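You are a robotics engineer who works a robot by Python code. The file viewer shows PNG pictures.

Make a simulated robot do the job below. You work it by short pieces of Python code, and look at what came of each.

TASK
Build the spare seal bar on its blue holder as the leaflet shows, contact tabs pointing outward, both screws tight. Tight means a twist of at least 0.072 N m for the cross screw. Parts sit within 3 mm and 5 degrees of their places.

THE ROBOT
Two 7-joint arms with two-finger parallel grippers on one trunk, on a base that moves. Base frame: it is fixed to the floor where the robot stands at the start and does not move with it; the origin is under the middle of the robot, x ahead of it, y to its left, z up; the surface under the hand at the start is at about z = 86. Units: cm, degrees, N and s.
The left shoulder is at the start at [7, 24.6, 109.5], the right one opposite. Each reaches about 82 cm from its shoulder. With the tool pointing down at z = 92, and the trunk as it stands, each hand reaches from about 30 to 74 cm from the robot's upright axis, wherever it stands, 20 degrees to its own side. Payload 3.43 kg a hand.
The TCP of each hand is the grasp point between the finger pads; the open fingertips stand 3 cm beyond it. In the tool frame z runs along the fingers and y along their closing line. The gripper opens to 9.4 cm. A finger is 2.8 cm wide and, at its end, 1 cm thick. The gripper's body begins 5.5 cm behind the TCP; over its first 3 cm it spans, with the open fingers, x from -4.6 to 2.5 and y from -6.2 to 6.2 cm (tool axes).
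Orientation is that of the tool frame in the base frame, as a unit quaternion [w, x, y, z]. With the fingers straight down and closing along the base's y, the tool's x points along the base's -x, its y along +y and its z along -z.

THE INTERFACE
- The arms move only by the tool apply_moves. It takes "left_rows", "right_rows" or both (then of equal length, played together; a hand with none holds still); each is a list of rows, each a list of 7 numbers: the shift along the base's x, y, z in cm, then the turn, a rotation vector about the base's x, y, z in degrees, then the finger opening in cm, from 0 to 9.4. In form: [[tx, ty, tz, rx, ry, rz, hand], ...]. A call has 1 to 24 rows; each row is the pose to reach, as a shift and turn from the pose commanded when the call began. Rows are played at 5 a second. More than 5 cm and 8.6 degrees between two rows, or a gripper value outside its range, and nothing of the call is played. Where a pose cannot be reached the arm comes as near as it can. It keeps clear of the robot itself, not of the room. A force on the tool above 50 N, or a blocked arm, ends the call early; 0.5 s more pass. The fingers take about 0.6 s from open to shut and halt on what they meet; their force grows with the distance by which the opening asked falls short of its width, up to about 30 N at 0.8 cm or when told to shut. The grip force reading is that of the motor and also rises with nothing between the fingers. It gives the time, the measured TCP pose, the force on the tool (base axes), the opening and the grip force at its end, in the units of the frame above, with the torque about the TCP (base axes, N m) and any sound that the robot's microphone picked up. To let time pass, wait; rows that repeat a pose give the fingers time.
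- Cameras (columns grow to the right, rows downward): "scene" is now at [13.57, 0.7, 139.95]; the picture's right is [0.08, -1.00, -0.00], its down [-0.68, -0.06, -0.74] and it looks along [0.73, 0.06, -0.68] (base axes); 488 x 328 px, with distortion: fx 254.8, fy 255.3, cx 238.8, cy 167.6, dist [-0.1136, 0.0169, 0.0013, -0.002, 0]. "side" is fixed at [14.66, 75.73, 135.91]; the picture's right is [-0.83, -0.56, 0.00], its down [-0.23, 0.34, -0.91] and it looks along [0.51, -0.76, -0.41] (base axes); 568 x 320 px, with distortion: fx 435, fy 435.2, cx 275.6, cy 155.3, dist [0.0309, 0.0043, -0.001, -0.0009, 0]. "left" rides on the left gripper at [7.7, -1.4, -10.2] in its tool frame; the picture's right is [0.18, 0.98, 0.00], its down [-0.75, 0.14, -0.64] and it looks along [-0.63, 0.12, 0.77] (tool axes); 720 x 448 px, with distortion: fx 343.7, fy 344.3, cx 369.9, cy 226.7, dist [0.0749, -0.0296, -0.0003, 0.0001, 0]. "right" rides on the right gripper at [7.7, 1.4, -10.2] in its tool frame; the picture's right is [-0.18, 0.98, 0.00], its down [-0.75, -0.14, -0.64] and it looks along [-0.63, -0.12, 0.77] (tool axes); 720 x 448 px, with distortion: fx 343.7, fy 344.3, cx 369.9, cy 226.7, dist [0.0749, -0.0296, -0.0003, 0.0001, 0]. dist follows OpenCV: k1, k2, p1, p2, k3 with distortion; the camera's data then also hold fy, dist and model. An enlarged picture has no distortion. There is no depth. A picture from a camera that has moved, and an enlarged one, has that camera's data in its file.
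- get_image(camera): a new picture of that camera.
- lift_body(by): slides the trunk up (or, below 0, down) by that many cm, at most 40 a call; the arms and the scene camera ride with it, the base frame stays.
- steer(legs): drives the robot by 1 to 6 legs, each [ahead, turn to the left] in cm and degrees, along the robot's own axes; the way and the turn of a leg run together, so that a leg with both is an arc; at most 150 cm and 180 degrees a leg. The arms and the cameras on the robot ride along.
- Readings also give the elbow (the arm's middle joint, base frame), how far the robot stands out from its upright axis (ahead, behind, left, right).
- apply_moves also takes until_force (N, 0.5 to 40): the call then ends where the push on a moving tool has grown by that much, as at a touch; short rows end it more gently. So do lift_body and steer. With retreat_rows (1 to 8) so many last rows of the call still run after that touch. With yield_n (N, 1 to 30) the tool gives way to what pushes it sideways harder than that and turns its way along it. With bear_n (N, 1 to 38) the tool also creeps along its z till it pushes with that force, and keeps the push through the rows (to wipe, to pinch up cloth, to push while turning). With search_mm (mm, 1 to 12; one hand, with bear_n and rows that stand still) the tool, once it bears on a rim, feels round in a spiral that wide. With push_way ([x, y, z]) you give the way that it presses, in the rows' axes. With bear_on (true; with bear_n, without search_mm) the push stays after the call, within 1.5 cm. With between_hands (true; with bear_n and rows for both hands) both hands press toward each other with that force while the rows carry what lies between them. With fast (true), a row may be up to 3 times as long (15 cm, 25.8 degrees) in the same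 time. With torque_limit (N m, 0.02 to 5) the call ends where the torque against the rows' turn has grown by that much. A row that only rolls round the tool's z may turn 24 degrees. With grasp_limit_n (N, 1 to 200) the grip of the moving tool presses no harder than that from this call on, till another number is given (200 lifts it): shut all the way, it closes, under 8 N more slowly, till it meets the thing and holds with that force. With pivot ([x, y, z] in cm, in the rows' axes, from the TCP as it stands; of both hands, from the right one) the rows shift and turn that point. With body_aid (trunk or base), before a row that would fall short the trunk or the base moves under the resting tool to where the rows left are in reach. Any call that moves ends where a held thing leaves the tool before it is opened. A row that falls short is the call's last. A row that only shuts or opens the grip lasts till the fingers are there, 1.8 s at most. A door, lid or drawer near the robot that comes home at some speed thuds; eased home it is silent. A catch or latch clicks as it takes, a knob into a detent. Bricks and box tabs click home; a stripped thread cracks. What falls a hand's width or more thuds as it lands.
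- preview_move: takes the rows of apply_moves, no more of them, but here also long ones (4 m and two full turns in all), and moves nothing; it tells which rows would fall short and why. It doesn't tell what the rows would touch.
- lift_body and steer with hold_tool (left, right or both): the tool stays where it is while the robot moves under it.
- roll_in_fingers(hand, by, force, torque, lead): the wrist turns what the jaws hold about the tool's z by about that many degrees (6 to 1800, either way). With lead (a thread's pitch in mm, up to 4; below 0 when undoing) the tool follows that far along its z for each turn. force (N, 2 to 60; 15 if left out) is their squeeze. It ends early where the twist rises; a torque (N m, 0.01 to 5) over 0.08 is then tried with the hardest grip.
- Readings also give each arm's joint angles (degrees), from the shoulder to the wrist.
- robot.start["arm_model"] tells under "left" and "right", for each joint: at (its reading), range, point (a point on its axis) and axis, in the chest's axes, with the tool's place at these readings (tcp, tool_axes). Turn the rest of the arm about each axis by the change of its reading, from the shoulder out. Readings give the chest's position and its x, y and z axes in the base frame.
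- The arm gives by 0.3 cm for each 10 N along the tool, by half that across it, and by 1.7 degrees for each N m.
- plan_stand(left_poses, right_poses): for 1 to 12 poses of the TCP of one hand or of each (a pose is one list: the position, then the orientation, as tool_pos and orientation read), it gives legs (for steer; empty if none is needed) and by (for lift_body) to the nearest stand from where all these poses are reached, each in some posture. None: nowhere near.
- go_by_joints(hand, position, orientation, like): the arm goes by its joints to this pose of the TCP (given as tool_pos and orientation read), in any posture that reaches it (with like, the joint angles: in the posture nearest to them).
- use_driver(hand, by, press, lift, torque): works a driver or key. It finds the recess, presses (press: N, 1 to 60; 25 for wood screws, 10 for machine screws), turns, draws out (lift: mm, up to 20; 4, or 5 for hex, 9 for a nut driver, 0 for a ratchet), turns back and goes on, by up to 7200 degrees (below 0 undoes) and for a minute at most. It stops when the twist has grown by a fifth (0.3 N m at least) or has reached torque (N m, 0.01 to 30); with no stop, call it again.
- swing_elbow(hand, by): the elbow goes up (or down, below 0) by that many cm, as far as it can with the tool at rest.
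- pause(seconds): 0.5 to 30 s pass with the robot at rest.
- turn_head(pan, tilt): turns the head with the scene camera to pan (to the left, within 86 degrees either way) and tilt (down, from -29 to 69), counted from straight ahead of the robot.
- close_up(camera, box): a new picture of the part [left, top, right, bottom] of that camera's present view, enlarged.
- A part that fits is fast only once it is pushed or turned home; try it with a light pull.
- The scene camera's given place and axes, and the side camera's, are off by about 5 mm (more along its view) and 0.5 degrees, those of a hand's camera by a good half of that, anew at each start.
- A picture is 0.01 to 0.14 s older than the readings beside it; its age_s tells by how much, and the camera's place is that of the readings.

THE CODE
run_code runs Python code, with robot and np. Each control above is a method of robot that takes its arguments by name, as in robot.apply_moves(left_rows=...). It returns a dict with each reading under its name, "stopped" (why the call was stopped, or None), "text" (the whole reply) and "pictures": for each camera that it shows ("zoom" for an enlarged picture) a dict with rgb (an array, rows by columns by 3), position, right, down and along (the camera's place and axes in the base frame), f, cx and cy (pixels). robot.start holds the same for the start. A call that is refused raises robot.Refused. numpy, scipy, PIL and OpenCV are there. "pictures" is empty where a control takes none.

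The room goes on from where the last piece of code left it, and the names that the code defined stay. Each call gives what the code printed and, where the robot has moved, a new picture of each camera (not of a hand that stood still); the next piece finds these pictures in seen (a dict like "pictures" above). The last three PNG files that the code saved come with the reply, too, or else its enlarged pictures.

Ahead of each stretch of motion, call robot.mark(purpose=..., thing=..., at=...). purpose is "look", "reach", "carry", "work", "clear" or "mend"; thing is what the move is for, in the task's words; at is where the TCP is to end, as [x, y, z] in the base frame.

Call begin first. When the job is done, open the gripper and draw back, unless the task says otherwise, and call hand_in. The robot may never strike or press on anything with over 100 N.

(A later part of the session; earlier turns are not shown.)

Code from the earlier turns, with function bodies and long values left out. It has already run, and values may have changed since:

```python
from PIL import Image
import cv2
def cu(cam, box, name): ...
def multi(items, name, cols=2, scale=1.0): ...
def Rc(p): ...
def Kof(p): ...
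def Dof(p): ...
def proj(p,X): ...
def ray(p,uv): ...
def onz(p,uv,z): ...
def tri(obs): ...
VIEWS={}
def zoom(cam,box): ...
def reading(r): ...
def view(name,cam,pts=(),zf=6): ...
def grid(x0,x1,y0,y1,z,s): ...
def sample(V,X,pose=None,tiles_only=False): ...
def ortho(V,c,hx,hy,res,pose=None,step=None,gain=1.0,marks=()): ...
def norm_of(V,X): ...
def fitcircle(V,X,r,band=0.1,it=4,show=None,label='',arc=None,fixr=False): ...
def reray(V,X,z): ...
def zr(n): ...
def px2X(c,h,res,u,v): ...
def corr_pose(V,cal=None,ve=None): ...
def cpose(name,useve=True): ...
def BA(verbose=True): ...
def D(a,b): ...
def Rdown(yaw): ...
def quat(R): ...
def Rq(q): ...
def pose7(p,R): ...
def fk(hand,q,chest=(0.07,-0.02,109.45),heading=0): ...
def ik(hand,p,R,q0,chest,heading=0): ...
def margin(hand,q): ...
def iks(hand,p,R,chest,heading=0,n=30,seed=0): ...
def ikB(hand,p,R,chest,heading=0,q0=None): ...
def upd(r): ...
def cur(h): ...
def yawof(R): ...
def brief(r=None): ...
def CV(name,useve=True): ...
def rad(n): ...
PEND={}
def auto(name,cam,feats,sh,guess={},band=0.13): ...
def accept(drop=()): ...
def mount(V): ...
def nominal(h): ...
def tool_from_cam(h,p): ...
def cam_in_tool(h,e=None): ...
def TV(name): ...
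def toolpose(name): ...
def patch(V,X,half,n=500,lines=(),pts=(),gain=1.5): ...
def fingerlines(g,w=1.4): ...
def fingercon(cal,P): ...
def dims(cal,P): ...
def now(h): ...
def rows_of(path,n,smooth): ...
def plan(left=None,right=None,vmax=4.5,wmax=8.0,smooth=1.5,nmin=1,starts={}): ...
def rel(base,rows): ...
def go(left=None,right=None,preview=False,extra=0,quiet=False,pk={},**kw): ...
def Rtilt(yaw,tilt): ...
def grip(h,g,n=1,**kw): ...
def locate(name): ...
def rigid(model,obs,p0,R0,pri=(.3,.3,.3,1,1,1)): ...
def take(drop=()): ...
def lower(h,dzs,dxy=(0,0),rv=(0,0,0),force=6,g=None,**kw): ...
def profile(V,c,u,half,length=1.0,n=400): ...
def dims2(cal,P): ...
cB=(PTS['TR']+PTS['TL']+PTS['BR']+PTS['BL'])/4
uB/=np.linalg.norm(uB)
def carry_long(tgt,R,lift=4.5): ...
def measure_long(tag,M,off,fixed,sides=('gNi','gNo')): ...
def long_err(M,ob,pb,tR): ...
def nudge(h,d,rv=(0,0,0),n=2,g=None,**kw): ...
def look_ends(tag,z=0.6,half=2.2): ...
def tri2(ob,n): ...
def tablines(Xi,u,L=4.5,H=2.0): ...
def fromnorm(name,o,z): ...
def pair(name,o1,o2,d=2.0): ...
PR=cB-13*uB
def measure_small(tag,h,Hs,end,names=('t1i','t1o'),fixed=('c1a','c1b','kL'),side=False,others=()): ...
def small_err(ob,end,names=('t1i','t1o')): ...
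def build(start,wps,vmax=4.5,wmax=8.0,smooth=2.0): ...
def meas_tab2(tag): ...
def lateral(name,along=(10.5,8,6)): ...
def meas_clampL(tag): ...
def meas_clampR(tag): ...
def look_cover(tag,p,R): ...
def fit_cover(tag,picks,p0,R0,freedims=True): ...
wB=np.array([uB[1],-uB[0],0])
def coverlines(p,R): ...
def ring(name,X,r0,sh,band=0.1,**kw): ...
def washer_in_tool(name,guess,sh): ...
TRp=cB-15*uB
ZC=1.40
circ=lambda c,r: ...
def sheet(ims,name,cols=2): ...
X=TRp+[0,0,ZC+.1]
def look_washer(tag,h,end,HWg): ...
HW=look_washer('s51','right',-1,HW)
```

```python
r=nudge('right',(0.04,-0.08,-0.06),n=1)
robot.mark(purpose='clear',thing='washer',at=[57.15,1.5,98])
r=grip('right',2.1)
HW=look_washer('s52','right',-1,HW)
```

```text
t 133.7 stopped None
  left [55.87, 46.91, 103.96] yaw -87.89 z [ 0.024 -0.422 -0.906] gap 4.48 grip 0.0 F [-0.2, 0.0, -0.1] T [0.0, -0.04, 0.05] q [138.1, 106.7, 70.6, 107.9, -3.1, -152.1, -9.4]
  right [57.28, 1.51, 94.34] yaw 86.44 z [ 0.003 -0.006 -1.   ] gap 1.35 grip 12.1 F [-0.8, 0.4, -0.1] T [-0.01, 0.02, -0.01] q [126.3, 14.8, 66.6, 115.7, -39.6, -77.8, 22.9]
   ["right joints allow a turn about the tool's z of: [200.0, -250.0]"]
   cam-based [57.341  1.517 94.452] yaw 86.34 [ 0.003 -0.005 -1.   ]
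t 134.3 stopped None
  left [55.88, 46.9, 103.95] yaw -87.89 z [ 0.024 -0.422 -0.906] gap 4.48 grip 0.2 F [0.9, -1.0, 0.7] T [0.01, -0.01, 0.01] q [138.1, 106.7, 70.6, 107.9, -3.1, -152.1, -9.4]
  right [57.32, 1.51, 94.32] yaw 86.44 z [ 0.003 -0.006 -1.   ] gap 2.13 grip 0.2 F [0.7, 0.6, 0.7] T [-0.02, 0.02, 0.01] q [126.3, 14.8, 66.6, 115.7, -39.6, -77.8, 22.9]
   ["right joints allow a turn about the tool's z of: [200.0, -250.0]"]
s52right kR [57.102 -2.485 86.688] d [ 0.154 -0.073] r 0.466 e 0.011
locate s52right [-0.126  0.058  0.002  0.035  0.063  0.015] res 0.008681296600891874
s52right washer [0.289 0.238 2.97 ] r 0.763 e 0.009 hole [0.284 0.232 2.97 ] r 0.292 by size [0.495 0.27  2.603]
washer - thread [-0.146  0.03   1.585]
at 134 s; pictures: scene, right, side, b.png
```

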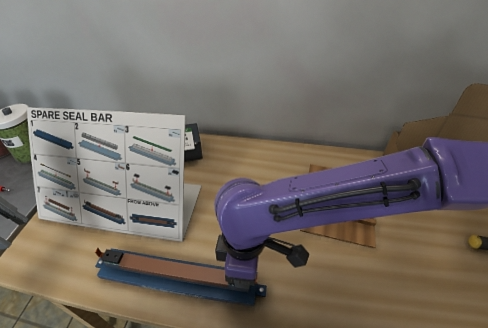

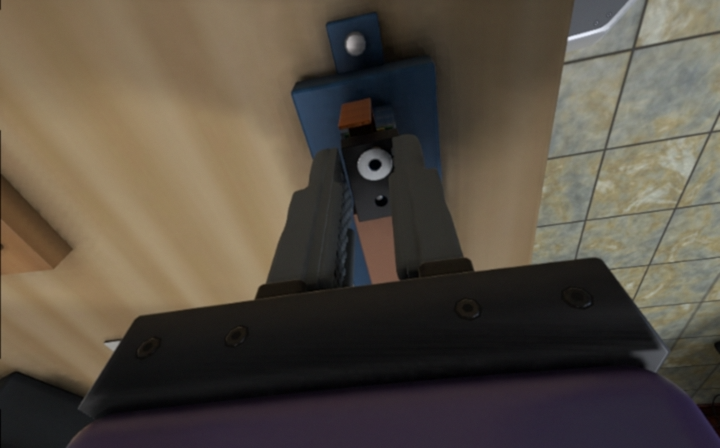

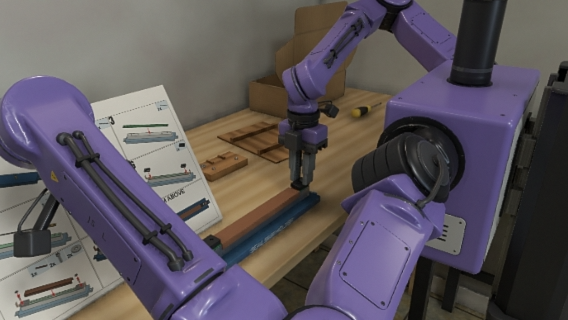

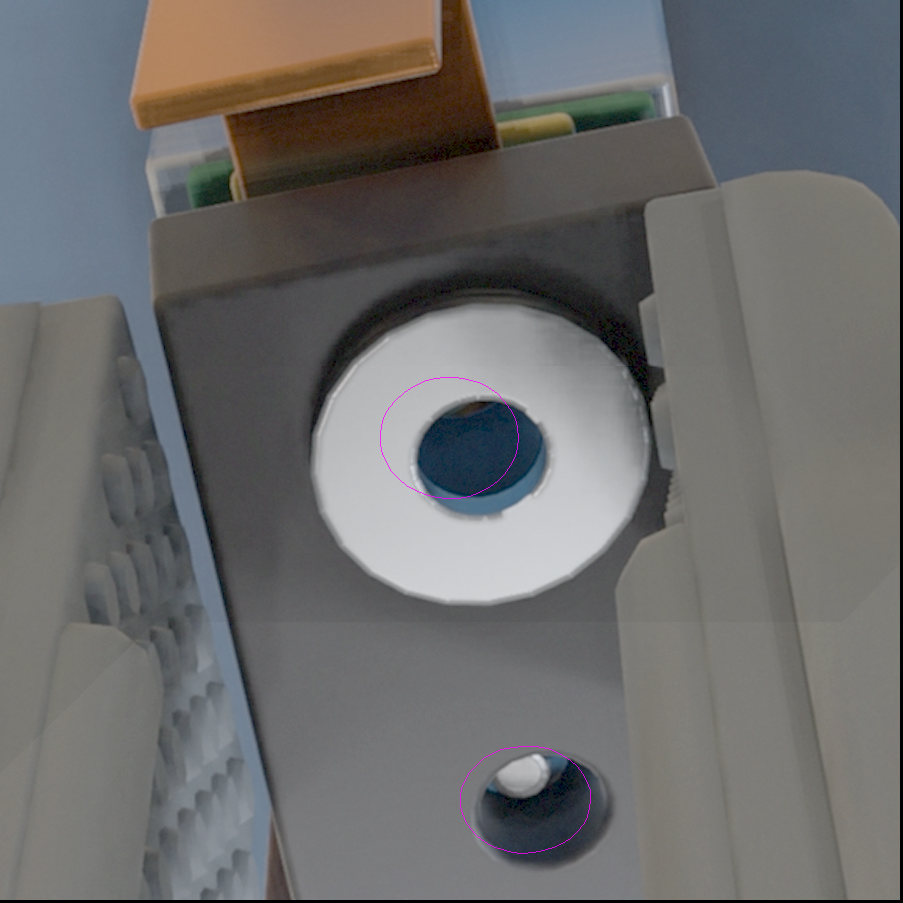

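```python
X=TRp+[0,0.5,0.9]
def boxlines(c,hl,hw,z0,z1):
    P=lambda a,b,z:c+a*uB+b*wB+[0,0,z]
    return [[P(-hl,-hw,z),P(-hl,hw,z),P(hl,hw,z),P(hl,-hw,z),P(-hl,-hw,z)] for z in(z0,z1)]
for c in('left','side','scene'): view('s52'+c,c,[X,X+[0,-2,0],X+[0,2,0]])
sheet([patch(CV('s52'+c),X,3,640,gain=2)[0] for c in('left','side','scene')]+[patch(CV('s50left'),X,3,640,gain=2)[0],patch(CV('s50side'),X,3,640,gain=2)[0]],'b.png',3)
r=upd(robot.pause(seconds=0.5)) if False else None
```

```text
at 134 s; pictures: b.png
```

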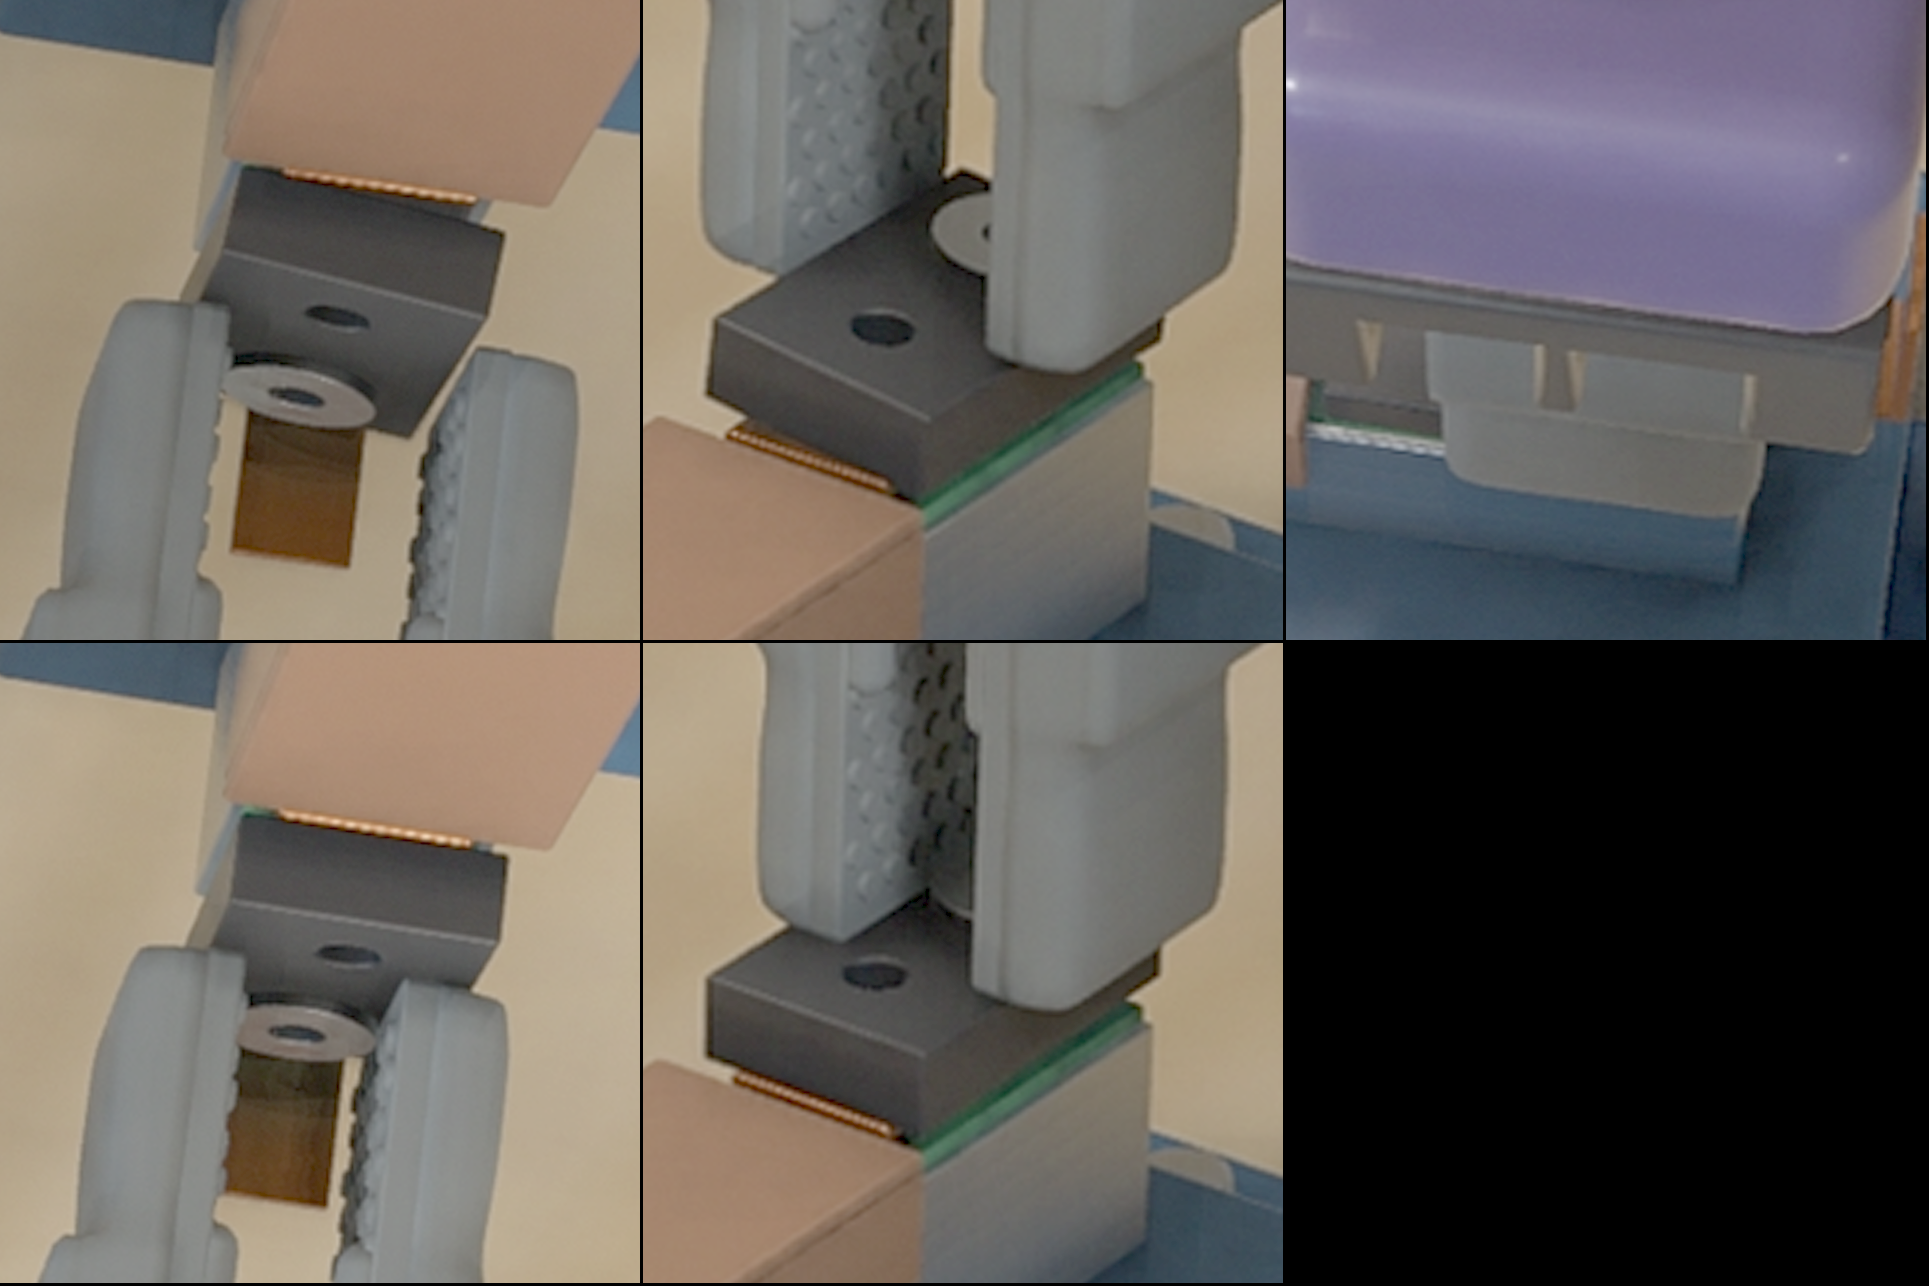

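```python
r=upd(robot.apply_moves(right_rows=[[0,0,z,0,0,0,2.1] for z in(0.15,0.4,0.9,1.8,2.8)])); brief()
sh=[]
auto('s53right','right',['kR'],sh); accept(); locate('s53right')
Gs={'wR':TRp+[0,0,ZC+0.15],'cRi':PR+[0,0,ZC]}
auto('s53right','right',list(Gs),sh,Gs); auto('s53side','side',list(Gs),sh,Gs); auto('s53left','left',['kL','cLo'],sh); 
obw={k:PEND.pop(k) for k in list(PEND) if k[1] in Gs}; accept(); locate('s53left')
print('washer',tri2(obw,'wR')-TRp,'inner',tri2(obw,'cRi')-PR)
X=TRp+[0,0,0.9]
for c in('left','side','scene','right'): view('s53'+c,c,[X,X+[0,-2,0],X+[0,2,0]])
sheet([patch(CV('s53right'),X,2.6,900,lines=[circ(TRp+[0,0,ZC+.15],.29),circ(PR+[0,0,ZC],.31)],gain=2.2)[0]]+[patch(CV('s53'+c),X,3,640,gain=2)[0] for c in('left','side')],'b.png',2)
sheet(sh,'a.png',8)
```

```text
t 135.9 stopped None
  left [55.87, 46.9, 103.96] yaw -87.89 z [ 0.024 -0.422 -0.906] gap 4.48 grip 0.2 F [0.0, -0.5, -0.4] T [0.02, -0.03, 0.01] q [138.1, 106.7, 70.6, 107.9, -3.1, -152.1, -9.4]
  right [57.24, 1.55, 97.21] yaw 86.44 z [ 0.004 -0.004 -1.   ] gap 2.13 grip 0.0 F [-0.1, 1.1, -0.2] T [0.02, 0.02, -0.01] q [129.4, 15.7, 68.4, 115.0, -34.4, -80.9, 22.1]
   ["right joints allow a turn about the tool's z of: [200.0, -250.0]"]
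s53right kR [57.036 -2.523 86.688] d [ 0.087 -0.111] r 0.463 e 0.007
locate s53right [-0.066  0.084  0.007  0.056  0.045  0.012] res 0.006246984330583452
s53right wR [57.05   1.296 91.441] d [-0.091  0.031] r 0.756 e 0.001
s53right cRi [57.271  3.333 91.291] d [0.001 0.072] r 0.316 e 0.008
s53side wR [57.041  1.179 91.441] d [-0.1   -0.087] r 0.765 e 0.013
s53side cRi [57.252  3.217 91.291] d [-0.017 -0.044] r 0.287 e 0.014
s53left kL [59.331 35.044 86.687] d [0.055 0.132] r 0.466 e 0.013
s53left cLo [59.134 31.364 91.301] d [0.052 0.146] r 0.297 e 0.007
locate s53left [-0.039 -0.044  0.03  -0.061  0.024 -0.041] res 0.0050327123121313615
washer [-0.12  -0.004  1.601] inner [-0.031  0.03   1.448]
at 136 s; pictures: scene, right, side, b.png, a.png
```

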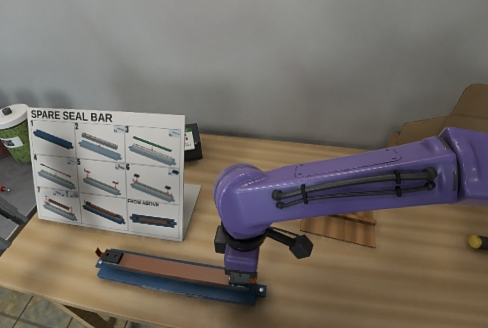

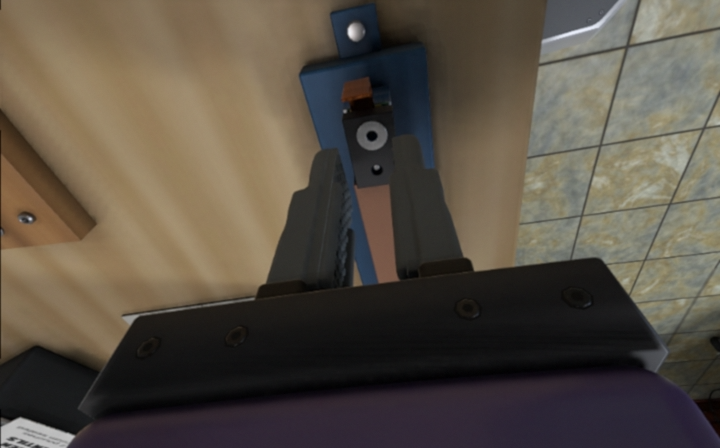

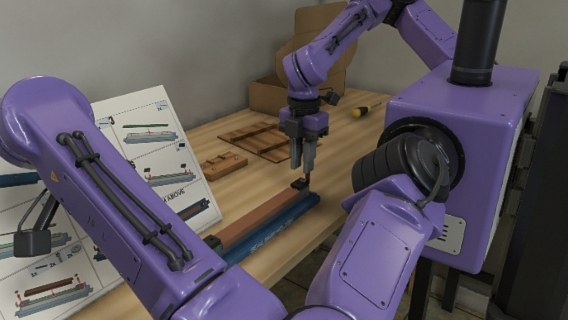

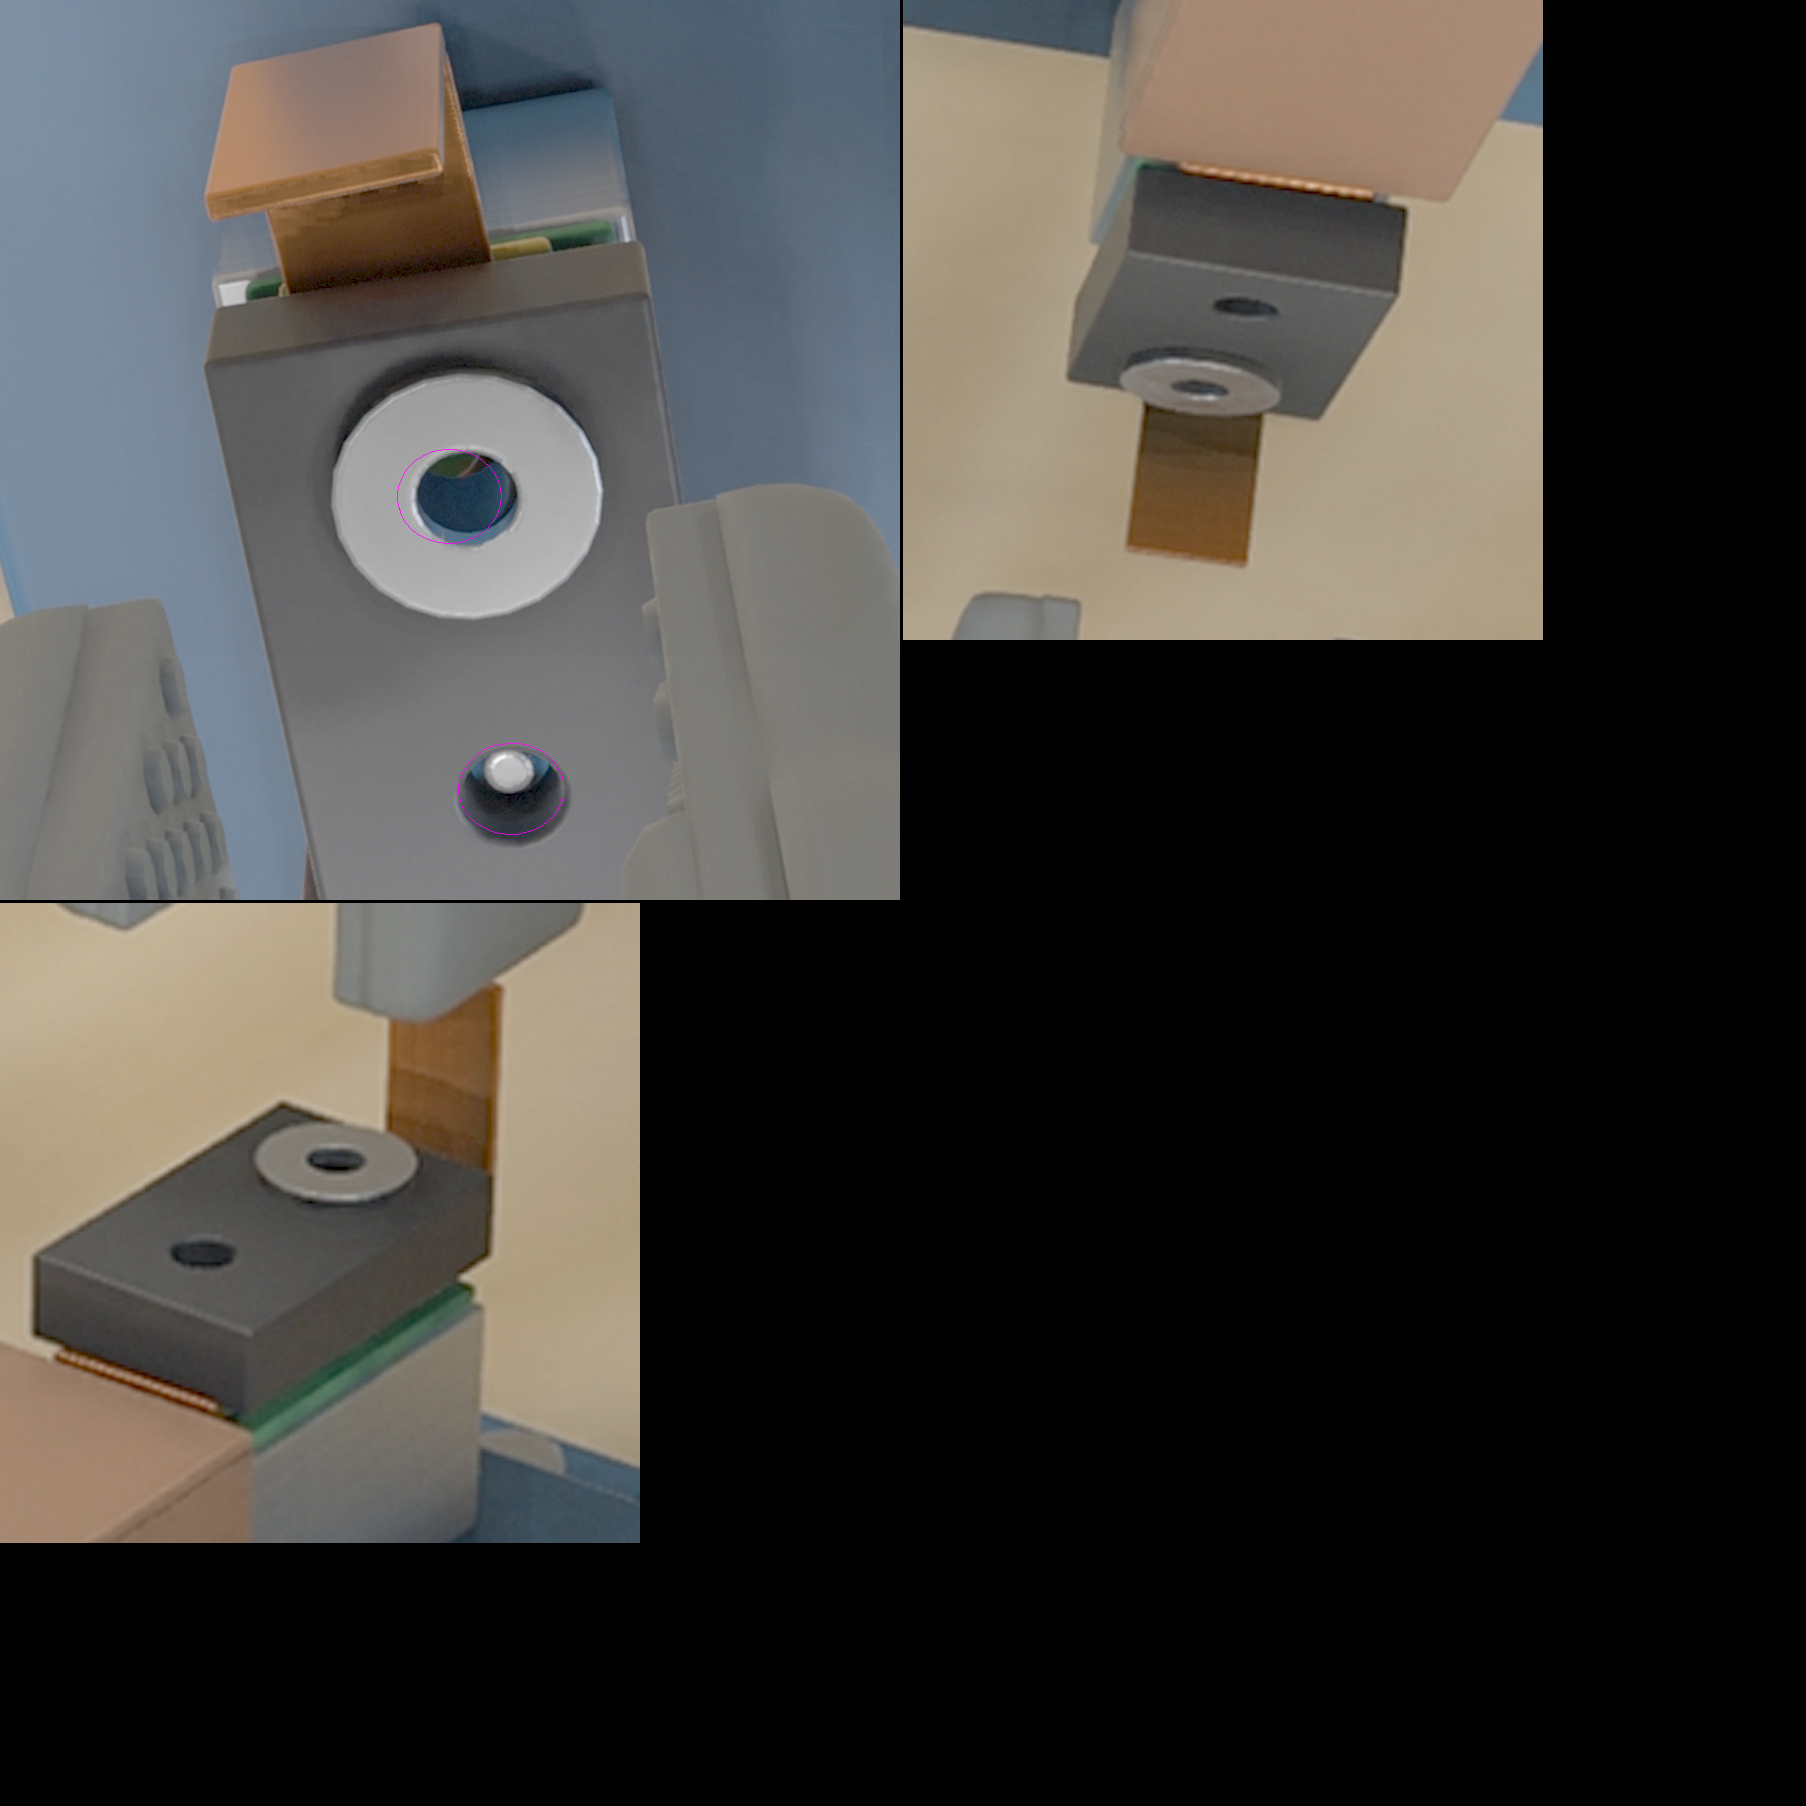

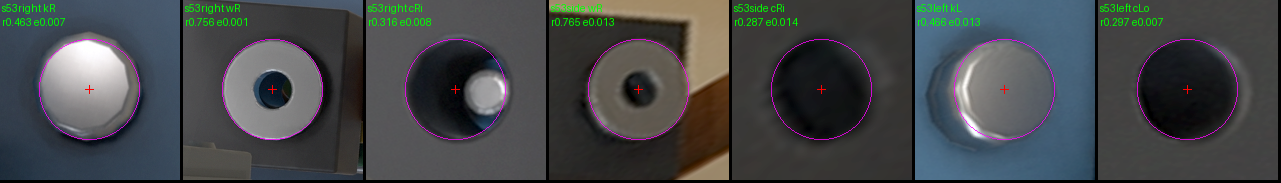

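```python
ims=[robot.get_image(camera=c)['pictures'][c]['rgb'] for c in ['scene','side','left','right']]
sheet(ims,'a.png',2)
```

```text
at 136 s; pictures: a.png
```

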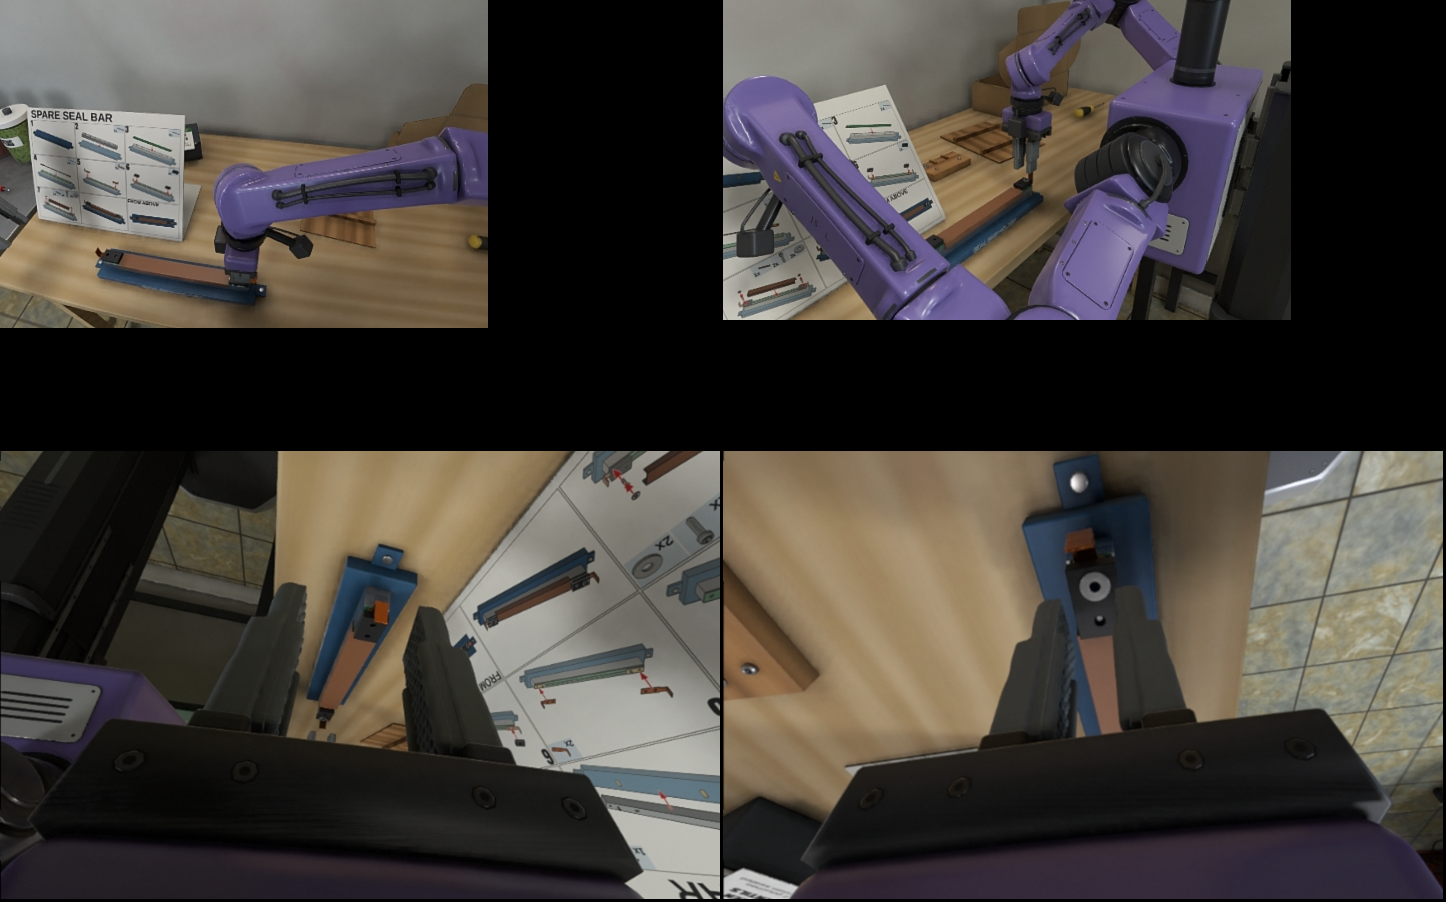

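```python
print([k for k in VIEWS.keys() if k.startswith('s5')])
V=CV('s53right')
T_=TRp
ims=[patch(V,T_+[0,0,ZC+.1],1.2,900,lines=[circ(T_+[0,0,ZC+.18],.25),circ(T_+[0,0,0.3],.25)],gain=2.5)[0],
patch(V,T_+[0,0,ZC],4,900,gain=2.0)[0]]
sheet(ims,'a.png',2)
print(V['full']['position'])
```

```text
['s5left', 's5side', 's50right', 's50left', 's50side', 's51right', 's52right', 's52left', 's52side', 's52scene', 's53right', 's53side', 's53left', 's53scene']
[ 55.286  -5.949 107.48 ]
at 136 s; pictures: a.png
```

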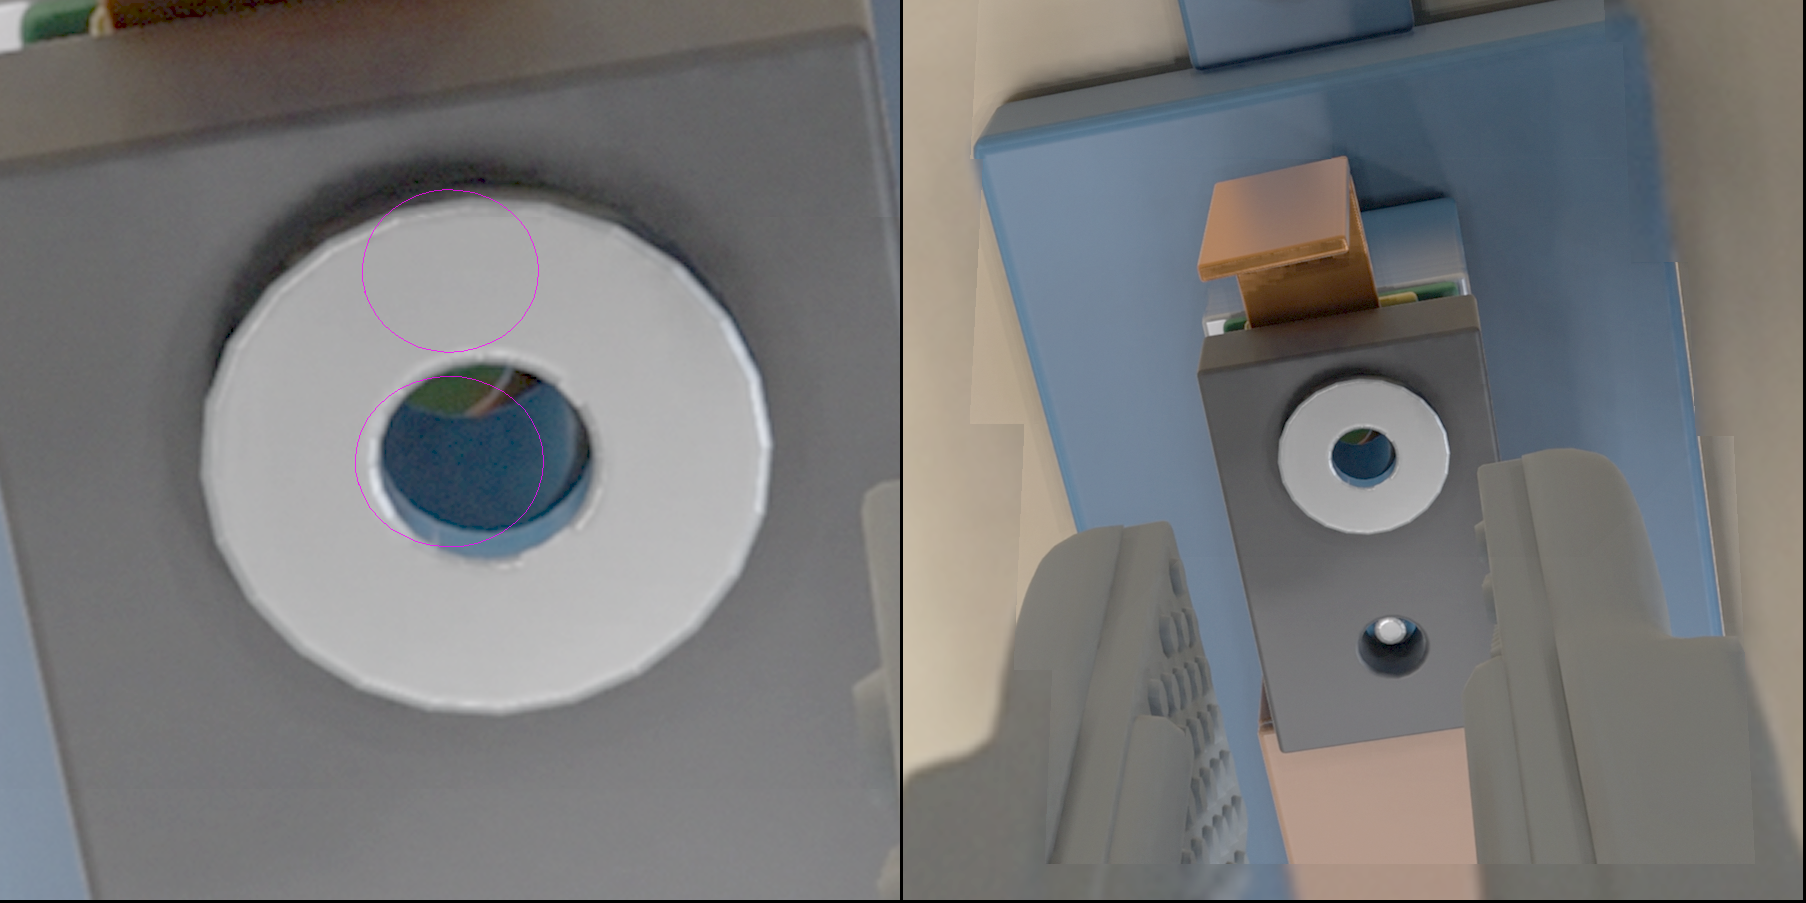

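```python
S2=np.array([80.95,-5.0,87.95])
view('s54right','right',[S2,S2+[2,0,0],S2+[0,3,0]])
ims=[patch(CV('s54right'),S2,1.5,600,gain=2,pts=[S2])[0]]
print([k for k in VIEWS if k.startswith('s4')])
for k in ['s47right','s48right','s49right']:
    if k in VIEWS:
        print(k,VIEWS[k]['full']['position'],len(VIEWS[k]['tiles']))
        ims.append(ortho(CV(k),np.array([82.5,-1,87.9]),6,7.5,0.025,step=2,gain=1.6))
sheet(ims,'a.png',3)
z=zoom('scene',[25,175,190,245]); Image.fromarray(z['rgb']).resize((1650,700)).save('b.png')
```

```text
['s4scene', 's4left', 's4side', 's40right', 's40scene', 's40left', 's40side', 's41scene', 's41left', 's41side', 's42scene', 's42left', 's42side', 's43scene', 's43left', 's43side', 's44scene', 's44left', 's44side', 's45scene', 's45left', 's45side', 's46right', 's47right', 's48right', 's49right']
s47right [ 87.79  -7.32 101.27] 2
s48right [ 87.87  -7.44 101.15] 1
s49right [ 55.21  -5.9  106.15] 3
at 136 s; pictures: a.png, b.png
```

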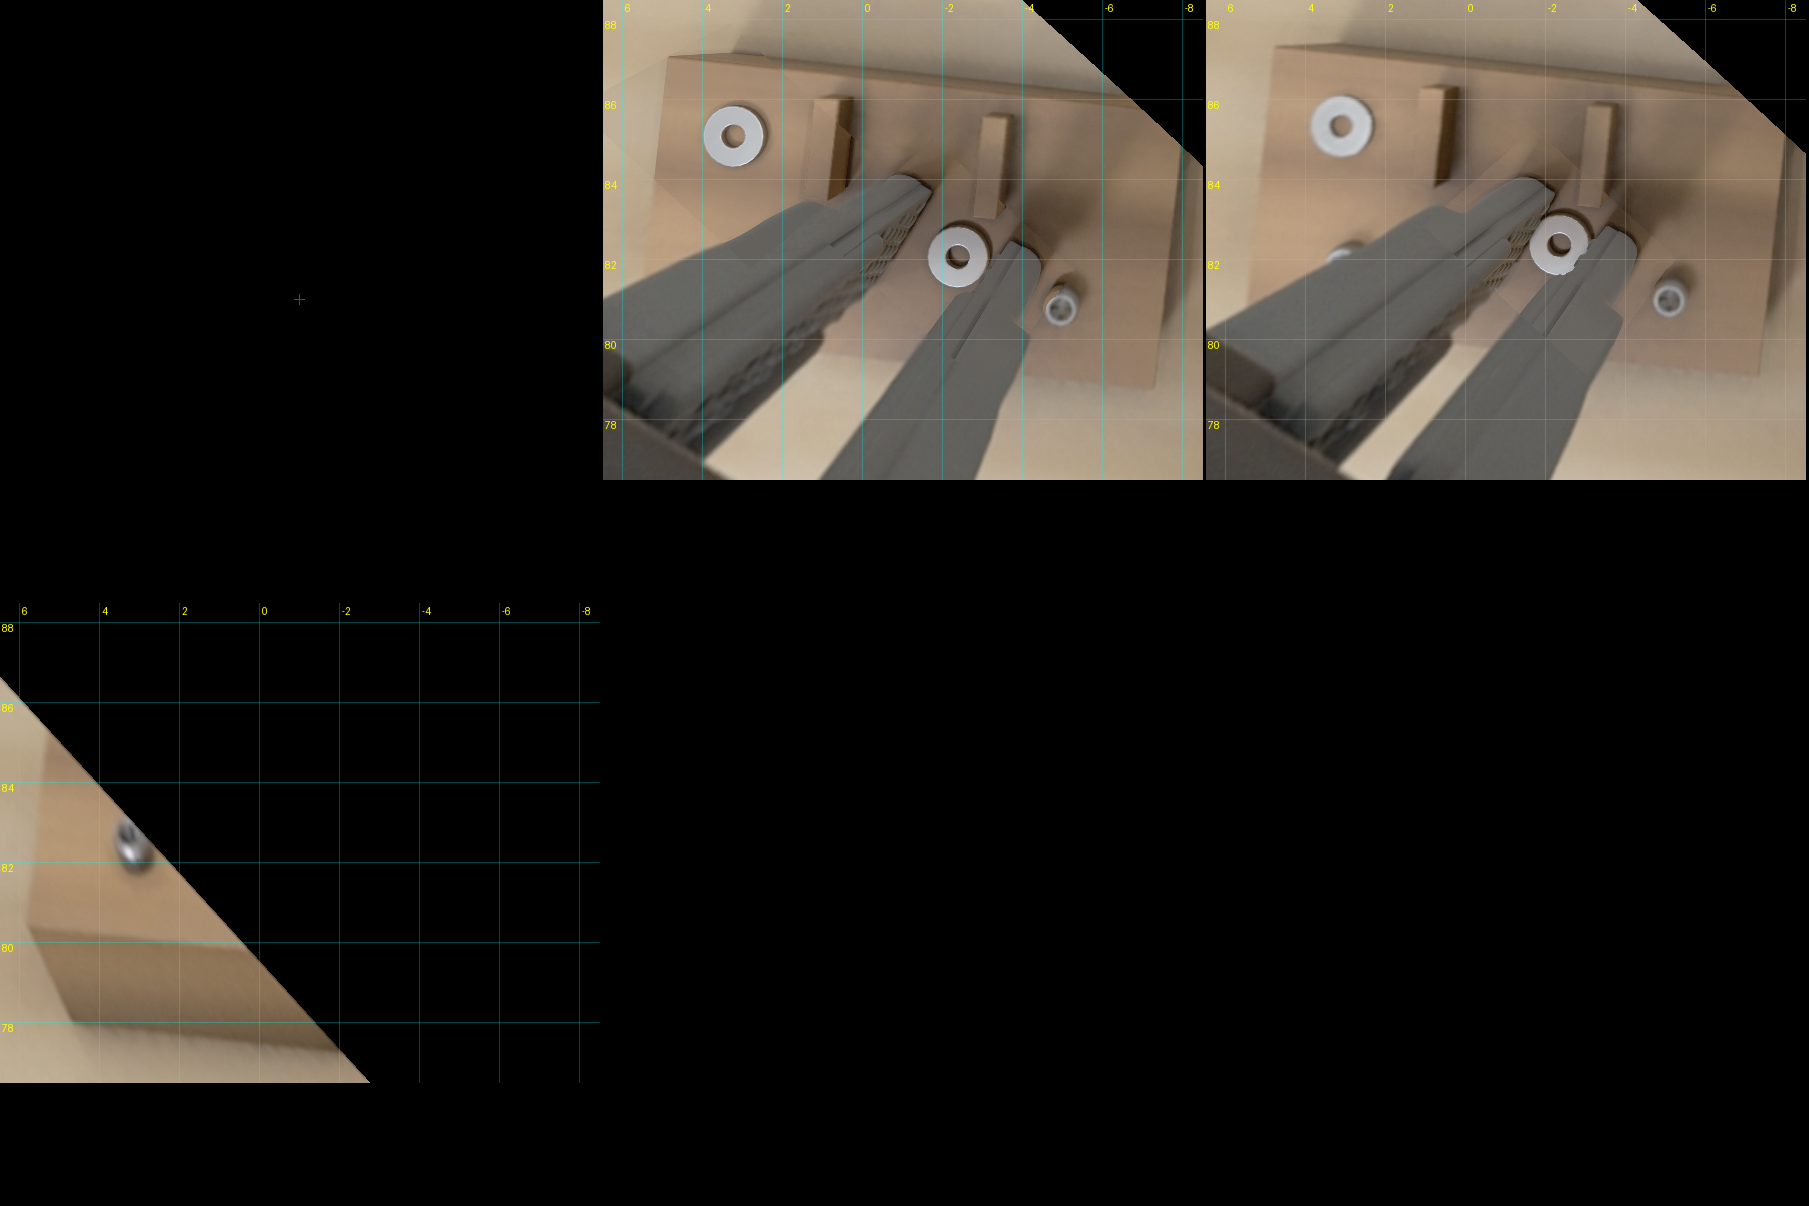

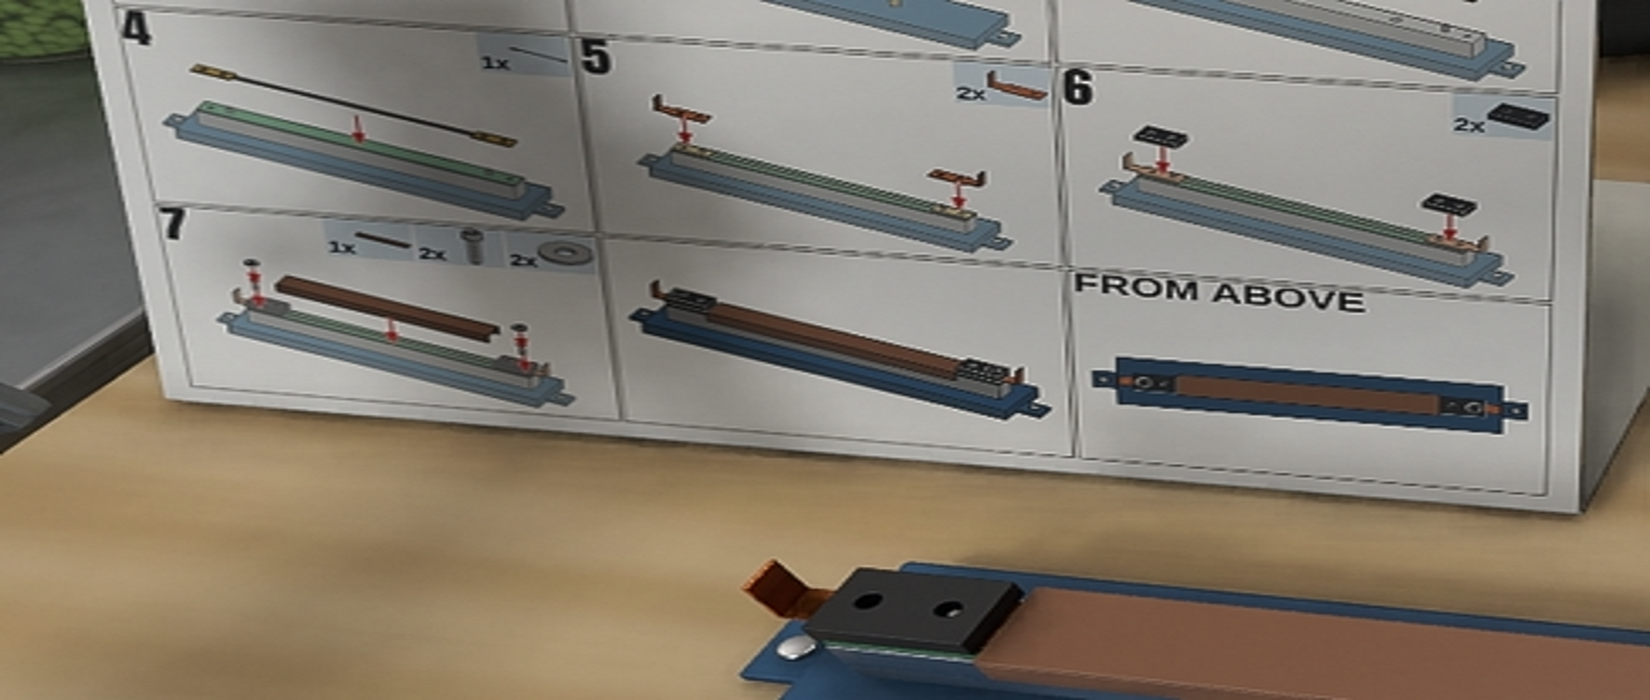

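```python
a=zoom('left',[620,30,720,140])['rgb']
b=zoom('scene',[68,194,88,206])['rgb']
c=zoom('right',[0,190,70,250])['rgb']
view('s54side','side',[S2,[81.8,2.96,88]])
d=patch(CV('s54side'),S2+[1,3,0],8,700)[0]
e=patch(CV('s47right'),S2+[0,0,.2],1.0,500)[0]
sheet([a,b,c,d,e],'a.png',3)
```

```text
at 136 s; pictures: a.png
```

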